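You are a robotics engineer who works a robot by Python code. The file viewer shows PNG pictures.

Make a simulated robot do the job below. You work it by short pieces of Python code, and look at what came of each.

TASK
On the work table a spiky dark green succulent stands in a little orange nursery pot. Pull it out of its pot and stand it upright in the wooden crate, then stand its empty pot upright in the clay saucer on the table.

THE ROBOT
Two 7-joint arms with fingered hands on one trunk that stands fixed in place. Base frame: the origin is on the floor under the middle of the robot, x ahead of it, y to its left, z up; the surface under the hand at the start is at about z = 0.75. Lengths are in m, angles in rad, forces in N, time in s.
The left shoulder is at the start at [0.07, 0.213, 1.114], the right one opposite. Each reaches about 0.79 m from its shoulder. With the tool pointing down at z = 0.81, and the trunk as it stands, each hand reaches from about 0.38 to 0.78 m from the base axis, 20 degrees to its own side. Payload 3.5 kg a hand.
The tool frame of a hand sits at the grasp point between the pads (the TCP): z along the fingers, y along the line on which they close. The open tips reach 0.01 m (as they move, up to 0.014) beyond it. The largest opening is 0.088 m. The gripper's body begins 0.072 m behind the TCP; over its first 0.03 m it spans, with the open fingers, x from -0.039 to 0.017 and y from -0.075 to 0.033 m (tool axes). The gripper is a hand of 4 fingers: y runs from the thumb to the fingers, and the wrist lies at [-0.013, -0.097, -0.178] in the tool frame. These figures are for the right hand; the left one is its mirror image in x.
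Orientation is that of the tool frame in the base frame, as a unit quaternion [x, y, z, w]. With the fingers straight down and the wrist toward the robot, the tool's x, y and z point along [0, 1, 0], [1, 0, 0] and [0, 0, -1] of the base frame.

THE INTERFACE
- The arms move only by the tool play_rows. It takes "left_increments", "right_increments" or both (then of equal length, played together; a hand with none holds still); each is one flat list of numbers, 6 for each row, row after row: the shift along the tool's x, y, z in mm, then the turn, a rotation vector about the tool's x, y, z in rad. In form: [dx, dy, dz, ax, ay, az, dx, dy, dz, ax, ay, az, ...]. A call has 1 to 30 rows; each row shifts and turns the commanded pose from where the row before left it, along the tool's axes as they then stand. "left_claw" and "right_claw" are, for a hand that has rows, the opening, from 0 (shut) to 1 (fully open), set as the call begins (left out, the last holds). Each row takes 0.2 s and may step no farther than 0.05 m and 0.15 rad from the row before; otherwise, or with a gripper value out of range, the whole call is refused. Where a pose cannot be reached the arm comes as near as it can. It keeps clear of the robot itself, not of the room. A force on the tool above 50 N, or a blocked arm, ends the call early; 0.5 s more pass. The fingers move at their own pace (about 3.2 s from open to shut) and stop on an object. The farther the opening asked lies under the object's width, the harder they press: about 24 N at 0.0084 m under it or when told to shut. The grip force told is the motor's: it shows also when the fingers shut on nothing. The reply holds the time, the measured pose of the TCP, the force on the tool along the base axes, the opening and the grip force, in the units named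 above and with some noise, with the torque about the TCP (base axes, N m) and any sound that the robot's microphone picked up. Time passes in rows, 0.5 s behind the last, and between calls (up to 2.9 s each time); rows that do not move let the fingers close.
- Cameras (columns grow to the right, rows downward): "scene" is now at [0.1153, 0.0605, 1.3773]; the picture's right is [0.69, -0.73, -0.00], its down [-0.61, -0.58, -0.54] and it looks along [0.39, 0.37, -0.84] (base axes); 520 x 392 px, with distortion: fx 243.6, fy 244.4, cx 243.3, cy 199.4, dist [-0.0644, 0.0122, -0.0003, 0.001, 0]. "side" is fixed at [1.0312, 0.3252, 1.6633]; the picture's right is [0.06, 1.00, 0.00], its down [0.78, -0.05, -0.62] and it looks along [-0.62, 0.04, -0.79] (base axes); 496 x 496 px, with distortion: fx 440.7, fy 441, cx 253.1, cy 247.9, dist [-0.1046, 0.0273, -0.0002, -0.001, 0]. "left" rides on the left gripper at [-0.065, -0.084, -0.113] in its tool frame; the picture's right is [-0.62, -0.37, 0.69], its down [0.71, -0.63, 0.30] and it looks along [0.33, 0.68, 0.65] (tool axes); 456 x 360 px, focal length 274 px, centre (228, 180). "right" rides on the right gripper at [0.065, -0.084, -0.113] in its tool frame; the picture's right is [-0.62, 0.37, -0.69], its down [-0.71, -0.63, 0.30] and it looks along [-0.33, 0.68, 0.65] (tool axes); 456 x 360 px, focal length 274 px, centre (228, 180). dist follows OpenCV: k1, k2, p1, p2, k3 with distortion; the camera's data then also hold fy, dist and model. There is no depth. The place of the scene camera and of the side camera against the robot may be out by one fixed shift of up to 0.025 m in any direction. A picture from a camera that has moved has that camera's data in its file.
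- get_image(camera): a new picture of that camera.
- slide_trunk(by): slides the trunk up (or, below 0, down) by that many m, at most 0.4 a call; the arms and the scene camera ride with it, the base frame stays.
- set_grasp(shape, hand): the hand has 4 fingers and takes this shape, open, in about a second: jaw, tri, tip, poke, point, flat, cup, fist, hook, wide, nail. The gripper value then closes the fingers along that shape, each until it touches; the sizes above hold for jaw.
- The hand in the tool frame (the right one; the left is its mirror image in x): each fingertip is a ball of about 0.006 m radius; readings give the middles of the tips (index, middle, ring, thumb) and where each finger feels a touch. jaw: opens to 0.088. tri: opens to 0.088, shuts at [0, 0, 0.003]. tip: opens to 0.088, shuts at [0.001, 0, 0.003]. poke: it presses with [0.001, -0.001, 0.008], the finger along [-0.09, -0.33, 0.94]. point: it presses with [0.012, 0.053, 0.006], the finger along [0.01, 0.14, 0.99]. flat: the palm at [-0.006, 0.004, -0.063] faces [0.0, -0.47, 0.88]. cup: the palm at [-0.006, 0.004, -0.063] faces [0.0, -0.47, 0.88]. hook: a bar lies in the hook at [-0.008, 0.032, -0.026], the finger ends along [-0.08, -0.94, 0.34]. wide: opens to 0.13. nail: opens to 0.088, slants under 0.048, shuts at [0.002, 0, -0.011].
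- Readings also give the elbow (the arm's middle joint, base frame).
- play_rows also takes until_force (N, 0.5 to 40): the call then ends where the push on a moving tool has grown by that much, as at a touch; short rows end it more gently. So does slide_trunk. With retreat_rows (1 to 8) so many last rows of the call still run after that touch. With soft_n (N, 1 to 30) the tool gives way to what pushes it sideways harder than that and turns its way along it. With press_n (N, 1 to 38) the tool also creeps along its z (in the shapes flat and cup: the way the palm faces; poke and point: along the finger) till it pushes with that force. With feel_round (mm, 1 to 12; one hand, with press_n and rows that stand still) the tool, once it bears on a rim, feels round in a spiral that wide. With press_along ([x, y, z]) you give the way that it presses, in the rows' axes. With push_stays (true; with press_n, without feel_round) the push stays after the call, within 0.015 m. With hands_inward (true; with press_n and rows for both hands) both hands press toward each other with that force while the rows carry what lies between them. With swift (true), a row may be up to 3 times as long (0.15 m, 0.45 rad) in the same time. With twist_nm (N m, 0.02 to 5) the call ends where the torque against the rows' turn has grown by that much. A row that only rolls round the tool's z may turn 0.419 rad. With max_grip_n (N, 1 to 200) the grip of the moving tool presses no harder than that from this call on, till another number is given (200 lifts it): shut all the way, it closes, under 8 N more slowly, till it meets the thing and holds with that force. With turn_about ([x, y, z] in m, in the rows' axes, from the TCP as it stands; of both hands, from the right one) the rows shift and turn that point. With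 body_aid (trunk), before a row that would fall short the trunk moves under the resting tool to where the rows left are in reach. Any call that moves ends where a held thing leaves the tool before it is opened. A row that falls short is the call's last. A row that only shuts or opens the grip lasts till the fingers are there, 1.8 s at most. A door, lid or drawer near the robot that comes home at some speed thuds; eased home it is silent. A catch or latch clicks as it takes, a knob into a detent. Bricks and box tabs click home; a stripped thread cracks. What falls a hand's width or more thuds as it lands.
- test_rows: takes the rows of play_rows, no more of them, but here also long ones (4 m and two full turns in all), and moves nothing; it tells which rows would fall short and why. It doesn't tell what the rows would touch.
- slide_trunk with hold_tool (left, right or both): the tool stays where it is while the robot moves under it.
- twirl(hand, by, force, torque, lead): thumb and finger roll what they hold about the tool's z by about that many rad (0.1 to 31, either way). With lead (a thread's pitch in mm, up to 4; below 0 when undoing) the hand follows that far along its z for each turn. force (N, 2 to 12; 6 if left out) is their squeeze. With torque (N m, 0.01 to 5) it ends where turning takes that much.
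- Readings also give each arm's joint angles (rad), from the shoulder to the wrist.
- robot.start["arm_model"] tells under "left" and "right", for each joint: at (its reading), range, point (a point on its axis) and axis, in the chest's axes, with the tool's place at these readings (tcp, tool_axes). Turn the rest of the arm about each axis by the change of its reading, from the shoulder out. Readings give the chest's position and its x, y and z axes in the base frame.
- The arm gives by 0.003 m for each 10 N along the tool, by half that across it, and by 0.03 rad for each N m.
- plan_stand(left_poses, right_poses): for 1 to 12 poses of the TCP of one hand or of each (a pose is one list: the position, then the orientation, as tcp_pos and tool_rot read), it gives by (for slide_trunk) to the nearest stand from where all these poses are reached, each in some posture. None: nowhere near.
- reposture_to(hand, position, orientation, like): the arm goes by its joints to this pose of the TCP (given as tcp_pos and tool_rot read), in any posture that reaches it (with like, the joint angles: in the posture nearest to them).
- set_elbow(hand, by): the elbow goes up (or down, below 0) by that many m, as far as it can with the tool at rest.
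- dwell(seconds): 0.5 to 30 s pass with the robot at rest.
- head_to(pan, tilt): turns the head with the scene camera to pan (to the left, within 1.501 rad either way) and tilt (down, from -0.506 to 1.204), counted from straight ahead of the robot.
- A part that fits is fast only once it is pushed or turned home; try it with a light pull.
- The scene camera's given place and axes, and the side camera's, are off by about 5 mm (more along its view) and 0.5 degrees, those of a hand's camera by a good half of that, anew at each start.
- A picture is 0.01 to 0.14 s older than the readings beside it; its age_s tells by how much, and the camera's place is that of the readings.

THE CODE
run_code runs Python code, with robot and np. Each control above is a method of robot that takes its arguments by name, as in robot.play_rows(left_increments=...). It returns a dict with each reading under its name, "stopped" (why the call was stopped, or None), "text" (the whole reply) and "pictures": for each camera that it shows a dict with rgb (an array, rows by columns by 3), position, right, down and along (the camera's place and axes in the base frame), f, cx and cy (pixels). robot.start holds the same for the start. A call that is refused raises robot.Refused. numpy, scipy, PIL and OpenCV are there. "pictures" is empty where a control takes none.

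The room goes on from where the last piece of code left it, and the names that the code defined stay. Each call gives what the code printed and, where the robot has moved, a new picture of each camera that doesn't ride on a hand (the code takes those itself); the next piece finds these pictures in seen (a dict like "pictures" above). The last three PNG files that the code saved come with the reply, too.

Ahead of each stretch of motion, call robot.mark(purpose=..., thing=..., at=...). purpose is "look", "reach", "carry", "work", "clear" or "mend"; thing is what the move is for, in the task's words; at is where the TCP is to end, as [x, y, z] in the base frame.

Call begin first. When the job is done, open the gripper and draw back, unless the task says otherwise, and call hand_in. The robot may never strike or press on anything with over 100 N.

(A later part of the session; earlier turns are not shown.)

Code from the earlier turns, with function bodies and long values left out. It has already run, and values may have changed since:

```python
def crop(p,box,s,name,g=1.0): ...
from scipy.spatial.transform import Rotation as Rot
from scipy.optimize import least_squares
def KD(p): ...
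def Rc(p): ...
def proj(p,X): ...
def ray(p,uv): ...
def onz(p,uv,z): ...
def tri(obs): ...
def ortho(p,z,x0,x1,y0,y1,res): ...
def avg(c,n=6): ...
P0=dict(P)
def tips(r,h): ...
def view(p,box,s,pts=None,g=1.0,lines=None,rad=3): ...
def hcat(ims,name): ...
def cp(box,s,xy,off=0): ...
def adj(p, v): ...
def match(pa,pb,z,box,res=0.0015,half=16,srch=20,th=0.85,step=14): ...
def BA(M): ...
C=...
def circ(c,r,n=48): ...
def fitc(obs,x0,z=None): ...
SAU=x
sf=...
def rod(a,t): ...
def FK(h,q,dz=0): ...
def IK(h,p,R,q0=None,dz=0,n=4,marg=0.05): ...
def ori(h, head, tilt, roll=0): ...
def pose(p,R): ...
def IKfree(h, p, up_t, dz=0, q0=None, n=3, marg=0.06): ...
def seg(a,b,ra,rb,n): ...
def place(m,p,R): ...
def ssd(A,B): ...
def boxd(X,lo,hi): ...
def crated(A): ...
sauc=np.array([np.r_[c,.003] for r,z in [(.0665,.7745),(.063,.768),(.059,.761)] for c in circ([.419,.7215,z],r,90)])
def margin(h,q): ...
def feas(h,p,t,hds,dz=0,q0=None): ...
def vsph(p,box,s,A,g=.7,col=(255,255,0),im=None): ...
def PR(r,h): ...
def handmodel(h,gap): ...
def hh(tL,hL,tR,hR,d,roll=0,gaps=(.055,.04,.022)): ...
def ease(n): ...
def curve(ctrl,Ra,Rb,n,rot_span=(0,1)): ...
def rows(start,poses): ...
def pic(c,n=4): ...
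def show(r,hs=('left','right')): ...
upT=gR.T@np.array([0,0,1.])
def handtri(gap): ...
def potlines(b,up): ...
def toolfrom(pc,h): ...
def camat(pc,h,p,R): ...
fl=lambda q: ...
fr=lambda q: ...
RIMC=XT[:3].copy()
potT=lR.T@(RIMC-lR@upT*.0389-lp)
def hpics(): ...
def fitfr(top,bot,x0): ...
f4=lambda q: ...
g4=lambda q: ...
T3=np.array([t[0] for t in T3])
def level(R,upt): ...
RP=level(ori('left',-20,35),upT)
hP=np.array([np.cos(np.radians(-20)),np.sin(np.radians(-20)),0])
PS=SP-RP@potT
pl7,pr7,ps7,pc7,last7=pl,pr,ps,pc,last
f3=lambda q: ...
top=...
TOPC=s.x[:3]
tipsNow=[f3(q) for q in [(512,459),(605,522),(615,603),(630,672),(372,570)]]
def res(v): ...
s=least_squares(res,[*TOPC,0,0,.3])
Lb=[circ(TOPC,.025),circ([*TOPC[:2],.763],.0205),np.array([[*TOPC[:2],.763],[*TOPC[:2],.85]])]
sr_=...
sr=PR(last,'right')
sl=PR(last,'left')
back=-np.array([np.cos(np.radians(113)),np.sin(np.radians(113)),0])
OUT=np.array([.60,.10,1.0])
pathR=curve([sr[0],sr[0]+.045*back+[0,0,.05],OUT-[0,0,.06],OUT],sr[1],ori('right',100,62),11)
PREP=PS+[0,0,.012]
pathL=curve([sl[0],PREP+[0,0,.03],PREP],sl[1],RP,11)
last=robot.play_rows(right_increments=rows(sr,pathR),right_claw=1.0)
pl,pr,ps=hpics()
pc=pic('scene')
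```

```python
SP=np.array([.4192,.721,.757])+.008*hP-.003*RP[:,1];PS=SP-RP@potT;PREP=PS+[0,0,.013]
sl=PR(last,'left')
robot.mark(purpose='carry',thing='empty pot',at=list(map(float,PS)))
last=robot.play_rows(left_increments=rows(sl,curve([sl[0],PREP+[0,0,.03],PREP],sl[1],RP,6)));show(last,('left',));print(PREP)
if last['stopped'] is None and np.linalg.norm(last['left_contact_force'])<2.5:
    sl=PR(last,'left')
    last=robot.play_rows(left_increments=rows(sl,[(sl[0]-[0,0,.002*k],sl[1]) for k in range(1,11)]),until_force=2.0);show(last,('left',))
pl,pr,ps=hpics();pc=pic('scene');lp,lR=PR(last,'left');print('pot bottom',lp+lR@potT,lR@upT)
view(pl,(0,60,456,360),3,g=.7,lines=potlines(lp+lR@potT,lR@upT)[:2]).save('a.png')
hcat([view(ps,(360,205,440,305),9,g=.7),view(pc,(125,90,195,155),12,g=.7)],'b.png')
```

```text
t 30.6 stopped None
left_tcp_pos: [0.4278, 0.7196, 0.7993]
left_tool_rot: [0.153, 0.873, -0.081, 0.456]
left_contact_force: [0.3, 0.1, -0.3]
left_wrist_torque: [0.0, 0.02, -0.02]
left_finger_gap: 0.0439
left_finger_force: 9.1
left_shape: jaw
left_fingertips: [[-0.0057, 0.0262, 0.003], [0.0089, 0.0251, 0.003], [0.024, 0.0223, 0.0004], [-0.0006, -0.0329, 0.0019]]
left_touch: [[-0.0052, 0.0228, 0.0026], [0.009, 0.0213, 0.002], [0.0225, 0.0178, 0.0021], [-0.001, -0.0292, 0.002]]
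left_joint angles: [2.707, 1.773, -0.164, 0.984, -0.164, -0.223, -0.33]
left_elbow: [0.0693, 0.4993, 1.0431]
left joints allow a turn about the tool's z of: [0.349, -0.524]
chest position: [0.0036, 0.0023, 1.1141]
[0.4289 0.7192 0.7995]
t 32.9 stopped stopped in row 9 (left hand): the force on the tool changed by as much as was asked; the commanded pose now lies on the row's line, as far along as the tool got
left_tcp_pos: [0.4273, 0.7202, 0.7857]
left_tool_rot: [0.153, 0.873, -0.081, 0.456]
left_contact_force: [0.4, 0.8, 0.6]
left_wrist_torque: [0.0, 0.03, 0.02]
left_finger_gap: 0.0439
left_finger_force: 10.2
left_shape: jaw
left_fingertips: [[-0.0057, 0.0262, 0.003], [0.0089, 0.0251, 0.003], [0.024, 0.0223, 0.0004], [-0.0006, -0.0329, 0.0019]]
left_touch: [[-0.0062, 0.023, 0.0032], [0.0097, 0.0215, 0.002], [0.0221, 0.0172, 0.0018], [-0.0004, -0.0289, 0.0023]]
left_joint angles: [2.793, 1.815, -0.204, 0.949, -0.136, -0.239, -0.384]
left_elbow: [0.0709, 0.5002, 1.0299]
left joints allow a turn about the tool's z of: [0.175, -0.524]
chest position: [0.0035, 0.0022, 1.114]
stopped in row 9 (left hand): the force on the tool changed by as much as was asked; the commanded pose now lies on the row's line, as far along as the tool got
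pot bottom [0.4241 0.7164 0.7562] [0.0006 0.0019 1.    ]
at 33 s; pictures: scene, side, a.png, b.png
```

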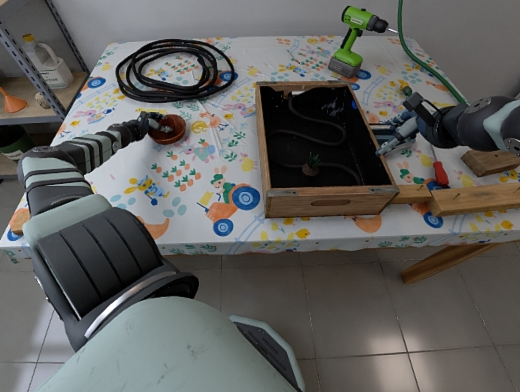

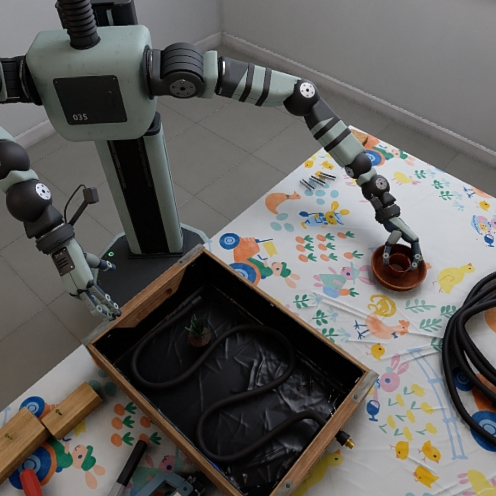

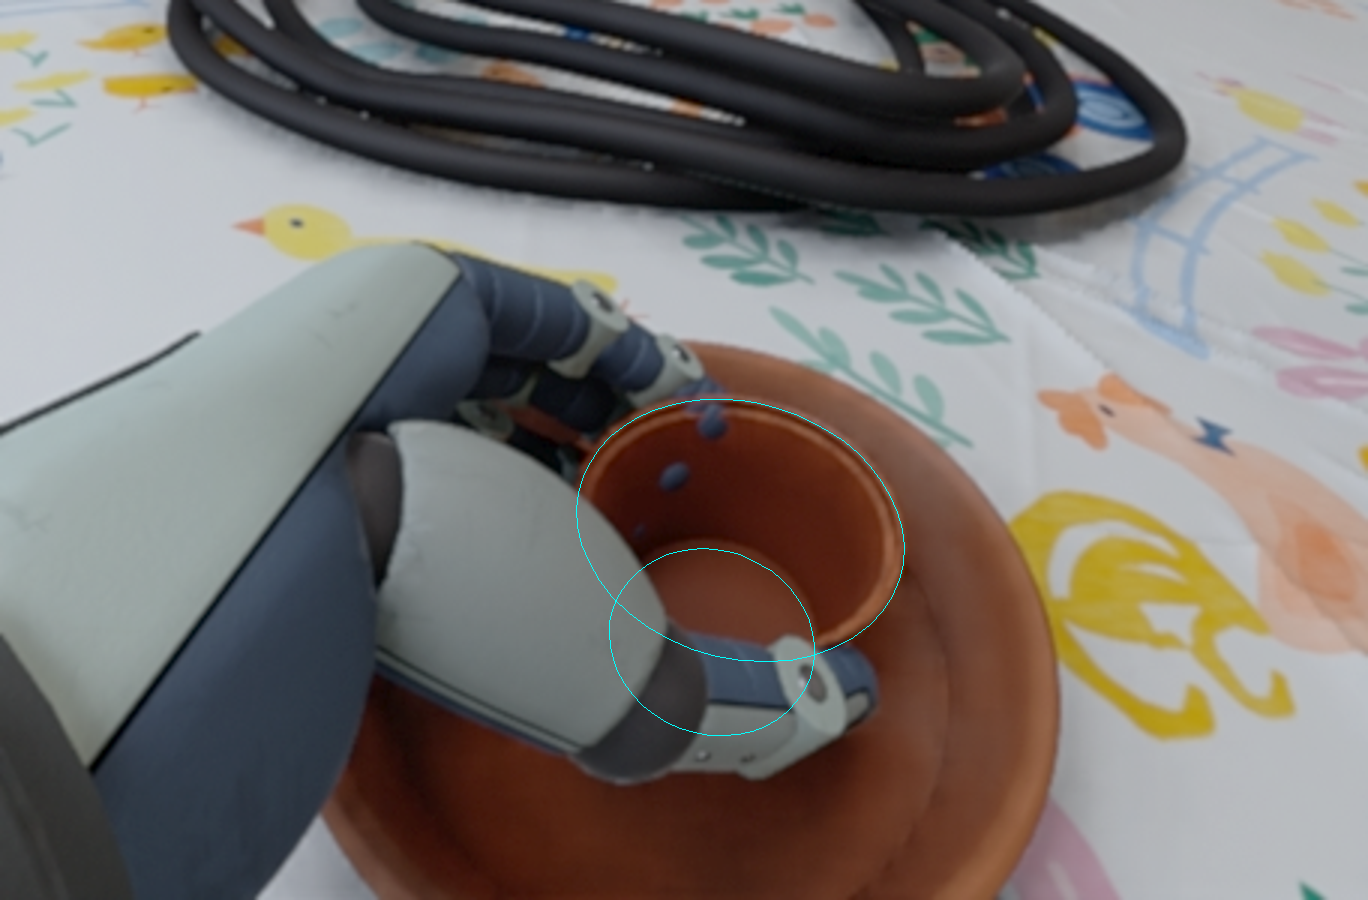

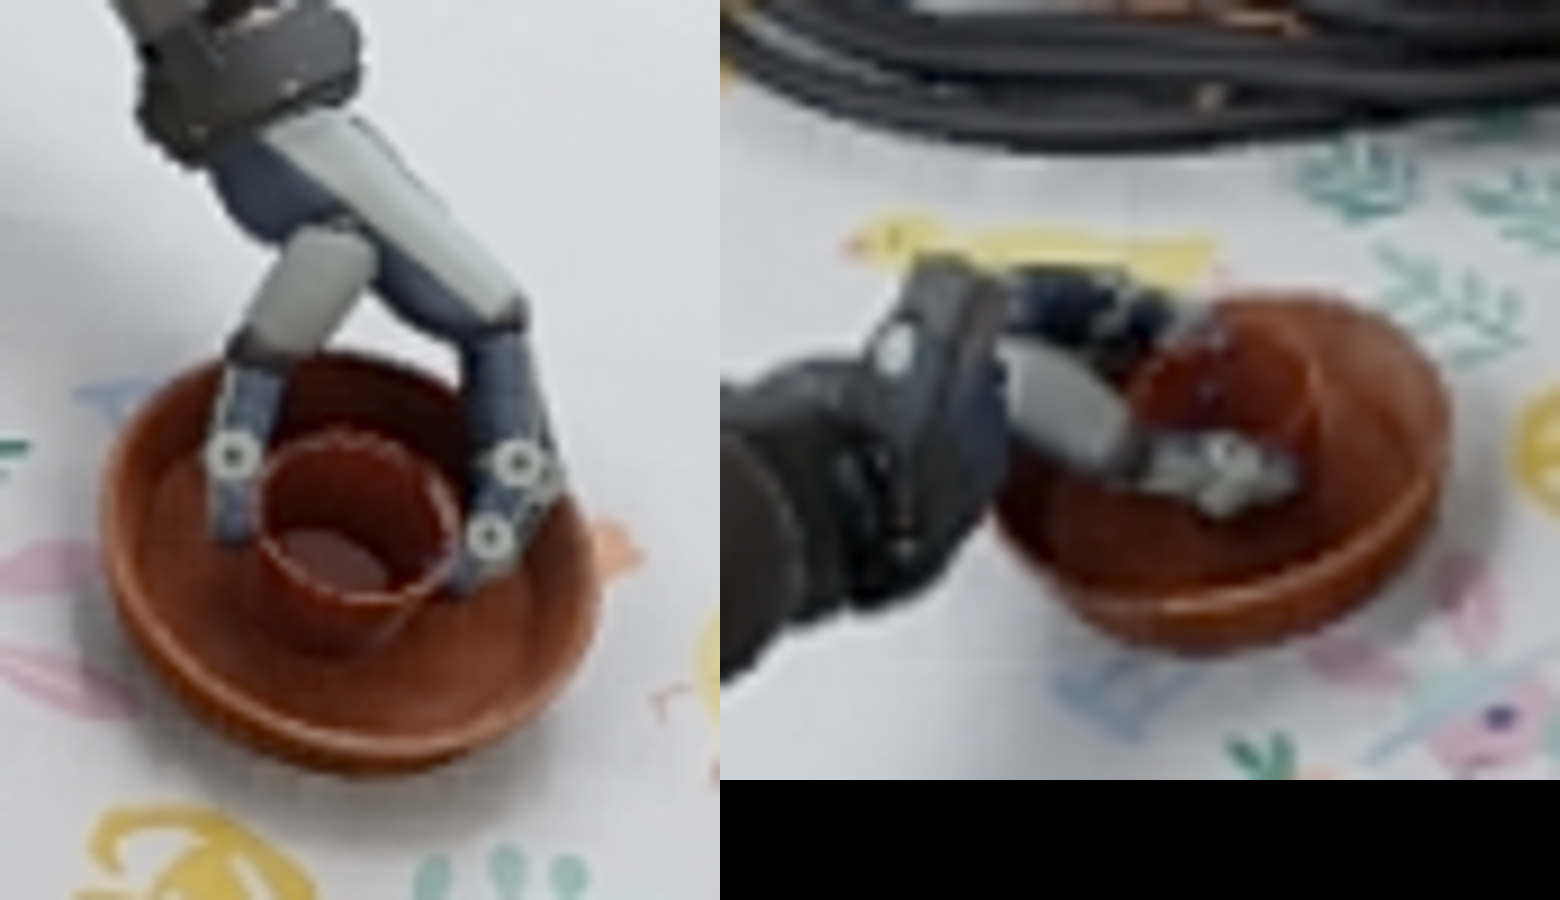

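```python
sl=PR(last,'left');y=sl[1][:,1]
OUTL=np.array([.34,.66,.96])
p1=sl[0]-.0045*y+[0,0,.001]
path=[(sl[0]+(p1-sl[0])*k,sl[1]) for k in (0,.15,.45,.75,1)]+curve([p1,p1-.04*hP+[0,0,.06],OUTL-[0,-.04,.05],OUTL],sl[1],ori('left',-30,45),11)
pb=lp+lR@potT;potS=np.array([np.r_[c,.001] for r,z in [(.0275,.038),(.0245,.028),(.022,.012)] for c in circ(pb+[0,0,z],r,60)])
print([(round(float(ssd(place(handmodel('left',.07),p,R),sauc)),3),round(float(ssd(place(handmodel('left',.07),p,R),potS)),3)) for p,R in path])
t=robot.test_rows(left_increments=rows(sl,path))['text'];print(t)
if t.startswith('every'):
    robot.mark(purpose='clear',thing='empty pot',at=list(map(float,OUTL)))
    last=robot.play_rows(left_increments=rows(sl,path),left_claw=0.79);show(last)
pl,pr,ps=hpics();pc=pic('scene')
Lp=potlines(pb,[0,0,1])[:2]+[circ(SAU[:3],SAU[3])]
view(pl,(0,0,456,360),2.5,g=.7,lines=Lp).save('a.png')
hcat([view(ps,(360,225,440,305),10,g=.7,lines=Lp),view(pc,(135,95,195,155),13,g=.7,lines=Lp)],'b.png')
hcat([view(P0['side'],(0,100,496,496),1.8,g=.7),view(ps,(0,100,496,496),1.8,g=.7)],'c.png')
```

```text
[(0.004, -0.001), (0.005, -0.0), (0.006, 0.001), (0.007, 0.002), (0.008, 0.003), (0.01, 0.005), (0.017, 0.007), (0.028, 0.017), (0.043, 0.032), (0.063, 0.053), (0.085, 0.076), (0.107, 0.098), (0.126, 0.118), (0.143, 0.134), (0.154, 0.145), (0.16, 0.151)]
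every row is in reach
left fingertips at the last pose, as now bent (base frame): [[0.358, 0.677, 0.963], [0.349, 0.682, 0.952], [0.336, 0.686, 0.944], [0.325, 0.629, 0.959]]
t 38.4 stopped None
left_tcp_pos: [0.34, 0.6574, 0.9603]
left_tool_rot: [0.24, 0.892, -0.099, 0.369]
left_contact_force: [-0.5, -0.2, -0.2]
left_wrist_torque: [0.04, -0.01, 0.02]
left_finger_gap: 0.0691
left_finger_force: 0.1
left_shape: jaw
left_fingertips: [[-0.0044, 0.0394, 0.003], [0.0095, 0.0409, 0.0021], [0.023, 0.0413, 0.0009], [0.0001, -0.0419, 0.0015]]
left_joint angles: [2.543, 0.85, -1.44, 1.511, -1.255, 0.15, 0.414]
left_elbow: [0.1715, 0.4556, 1.2561]
right_tcp_pos: [0.599, 0.0998, 1.0004]
right_tool_rot: [0.624, 0.743, 0.155, -0.187]
right_contact_force: [-0.1, 0.0, 0.5]
right_wrist_torque: [0.0, 0.03, 0.01]
right_finger_gap: 0.0877
right_finger_force: 0.1
right_shape: tri
right_fingertips: [[0.0066, 0.0498, 0.0022], [-0.006, 0.0507, 0.0028], [-0.0211, -0.0062, -0.0476], [-0.0002, -0.05, 0.0004]]
right_joint angles: [2.112, 0.075, 0.97, 1.342, 0.471, -0.15, -0.056]
right_elbow: [0.3327, -0.2089, 1.253]
left joints allow a turn about the tool's z of: [0.698, -2.443]
chest position: [0.0038, 0.0021, 1.1144]
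at 38 s; pictures: scene, side, a.png, b.png, c.png
```

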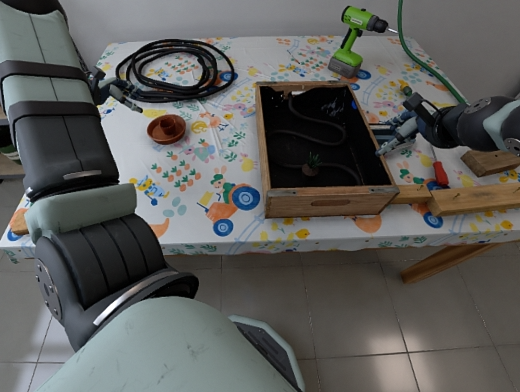

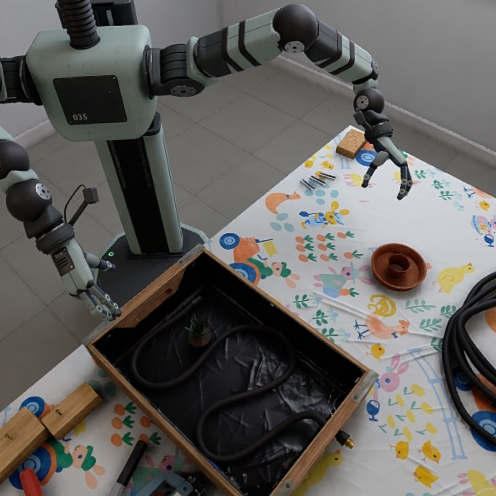

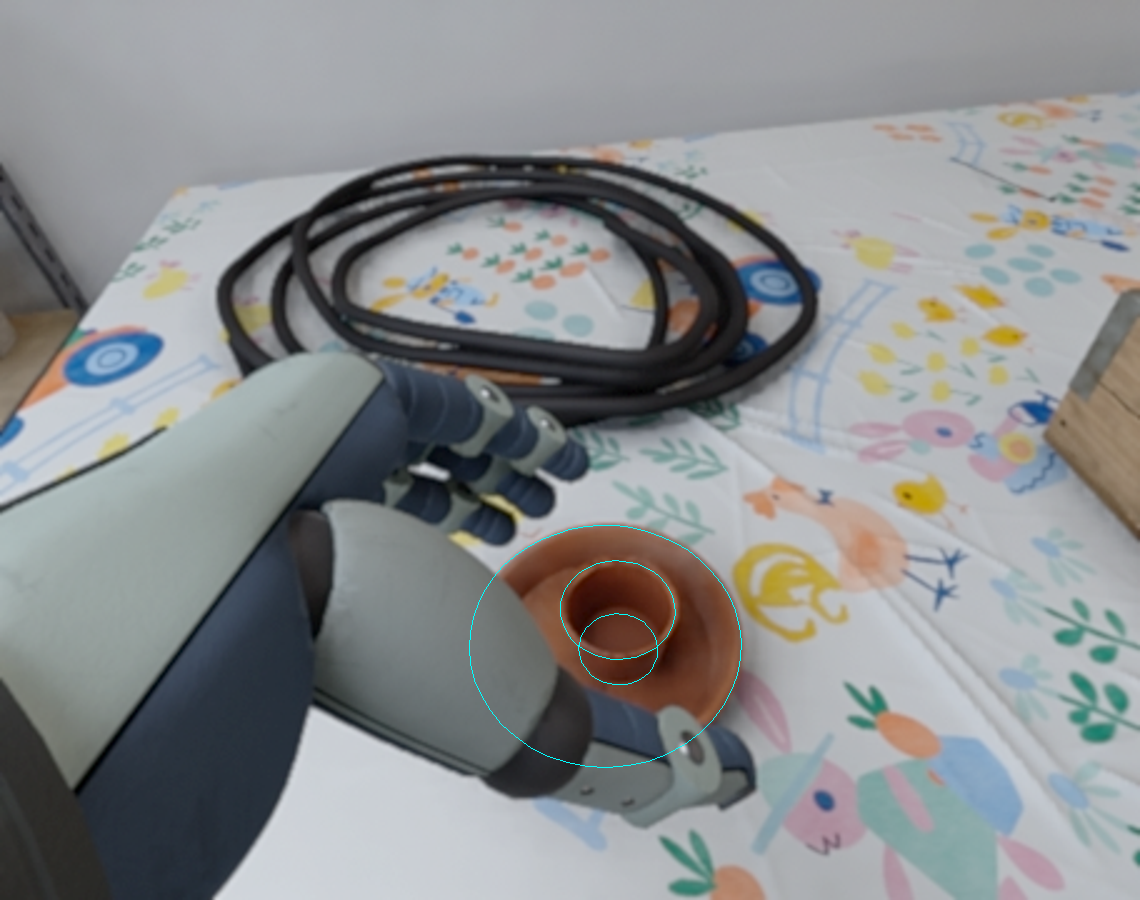

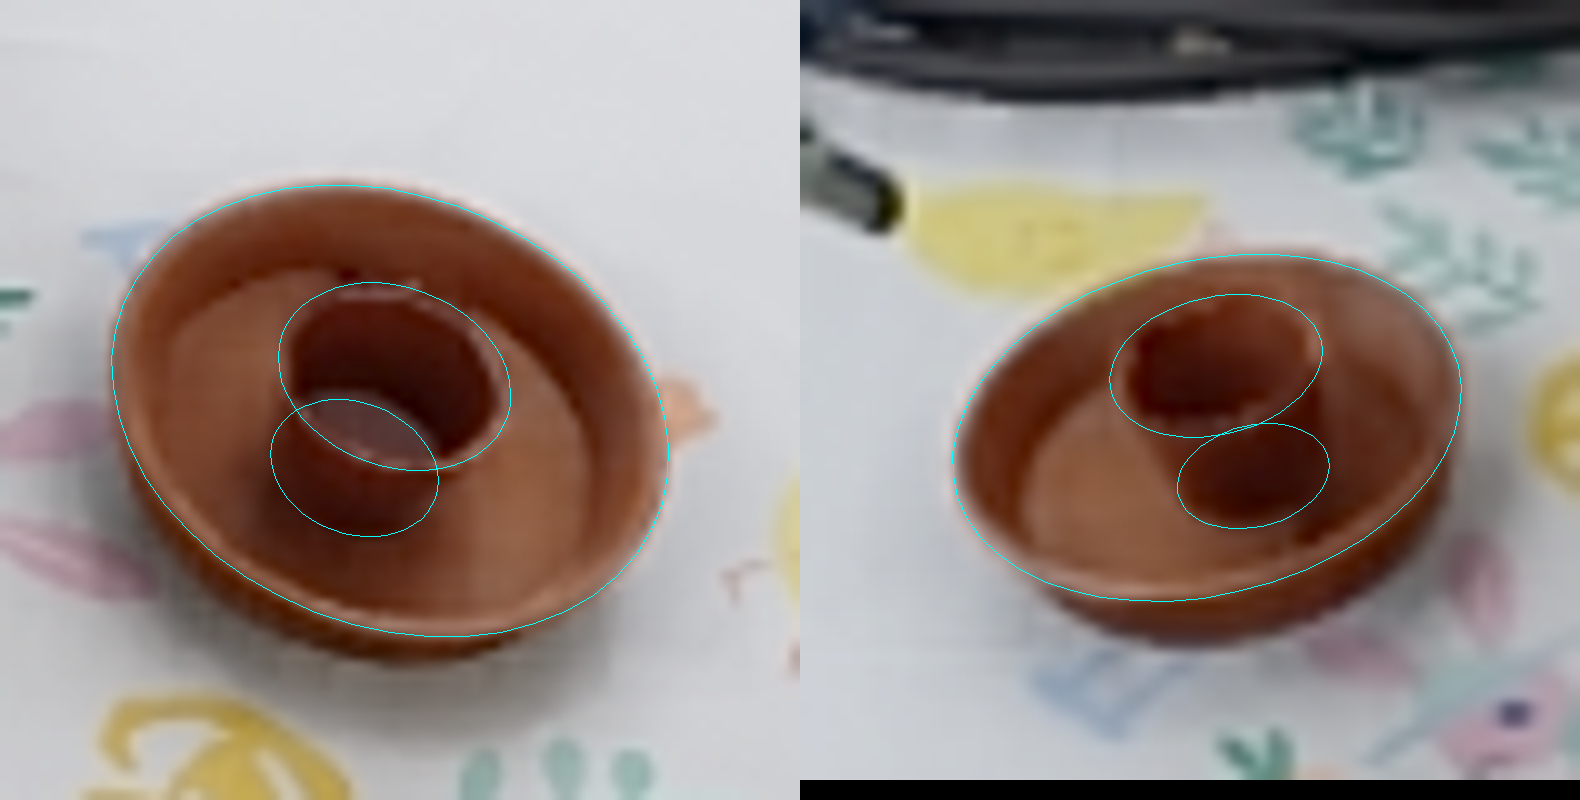

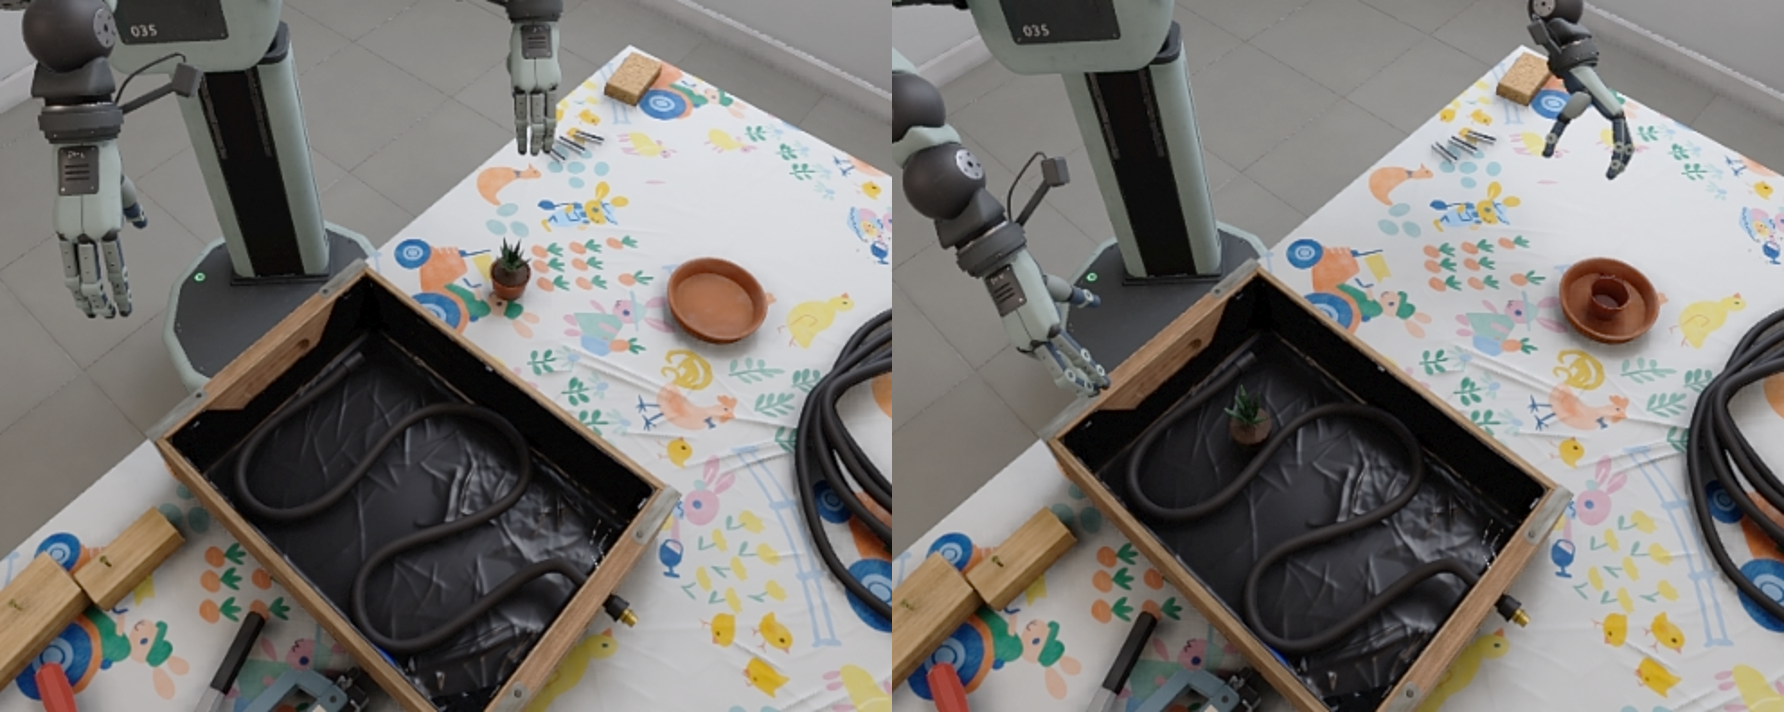

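Request:
hand_in()

```text
Handed in.
```

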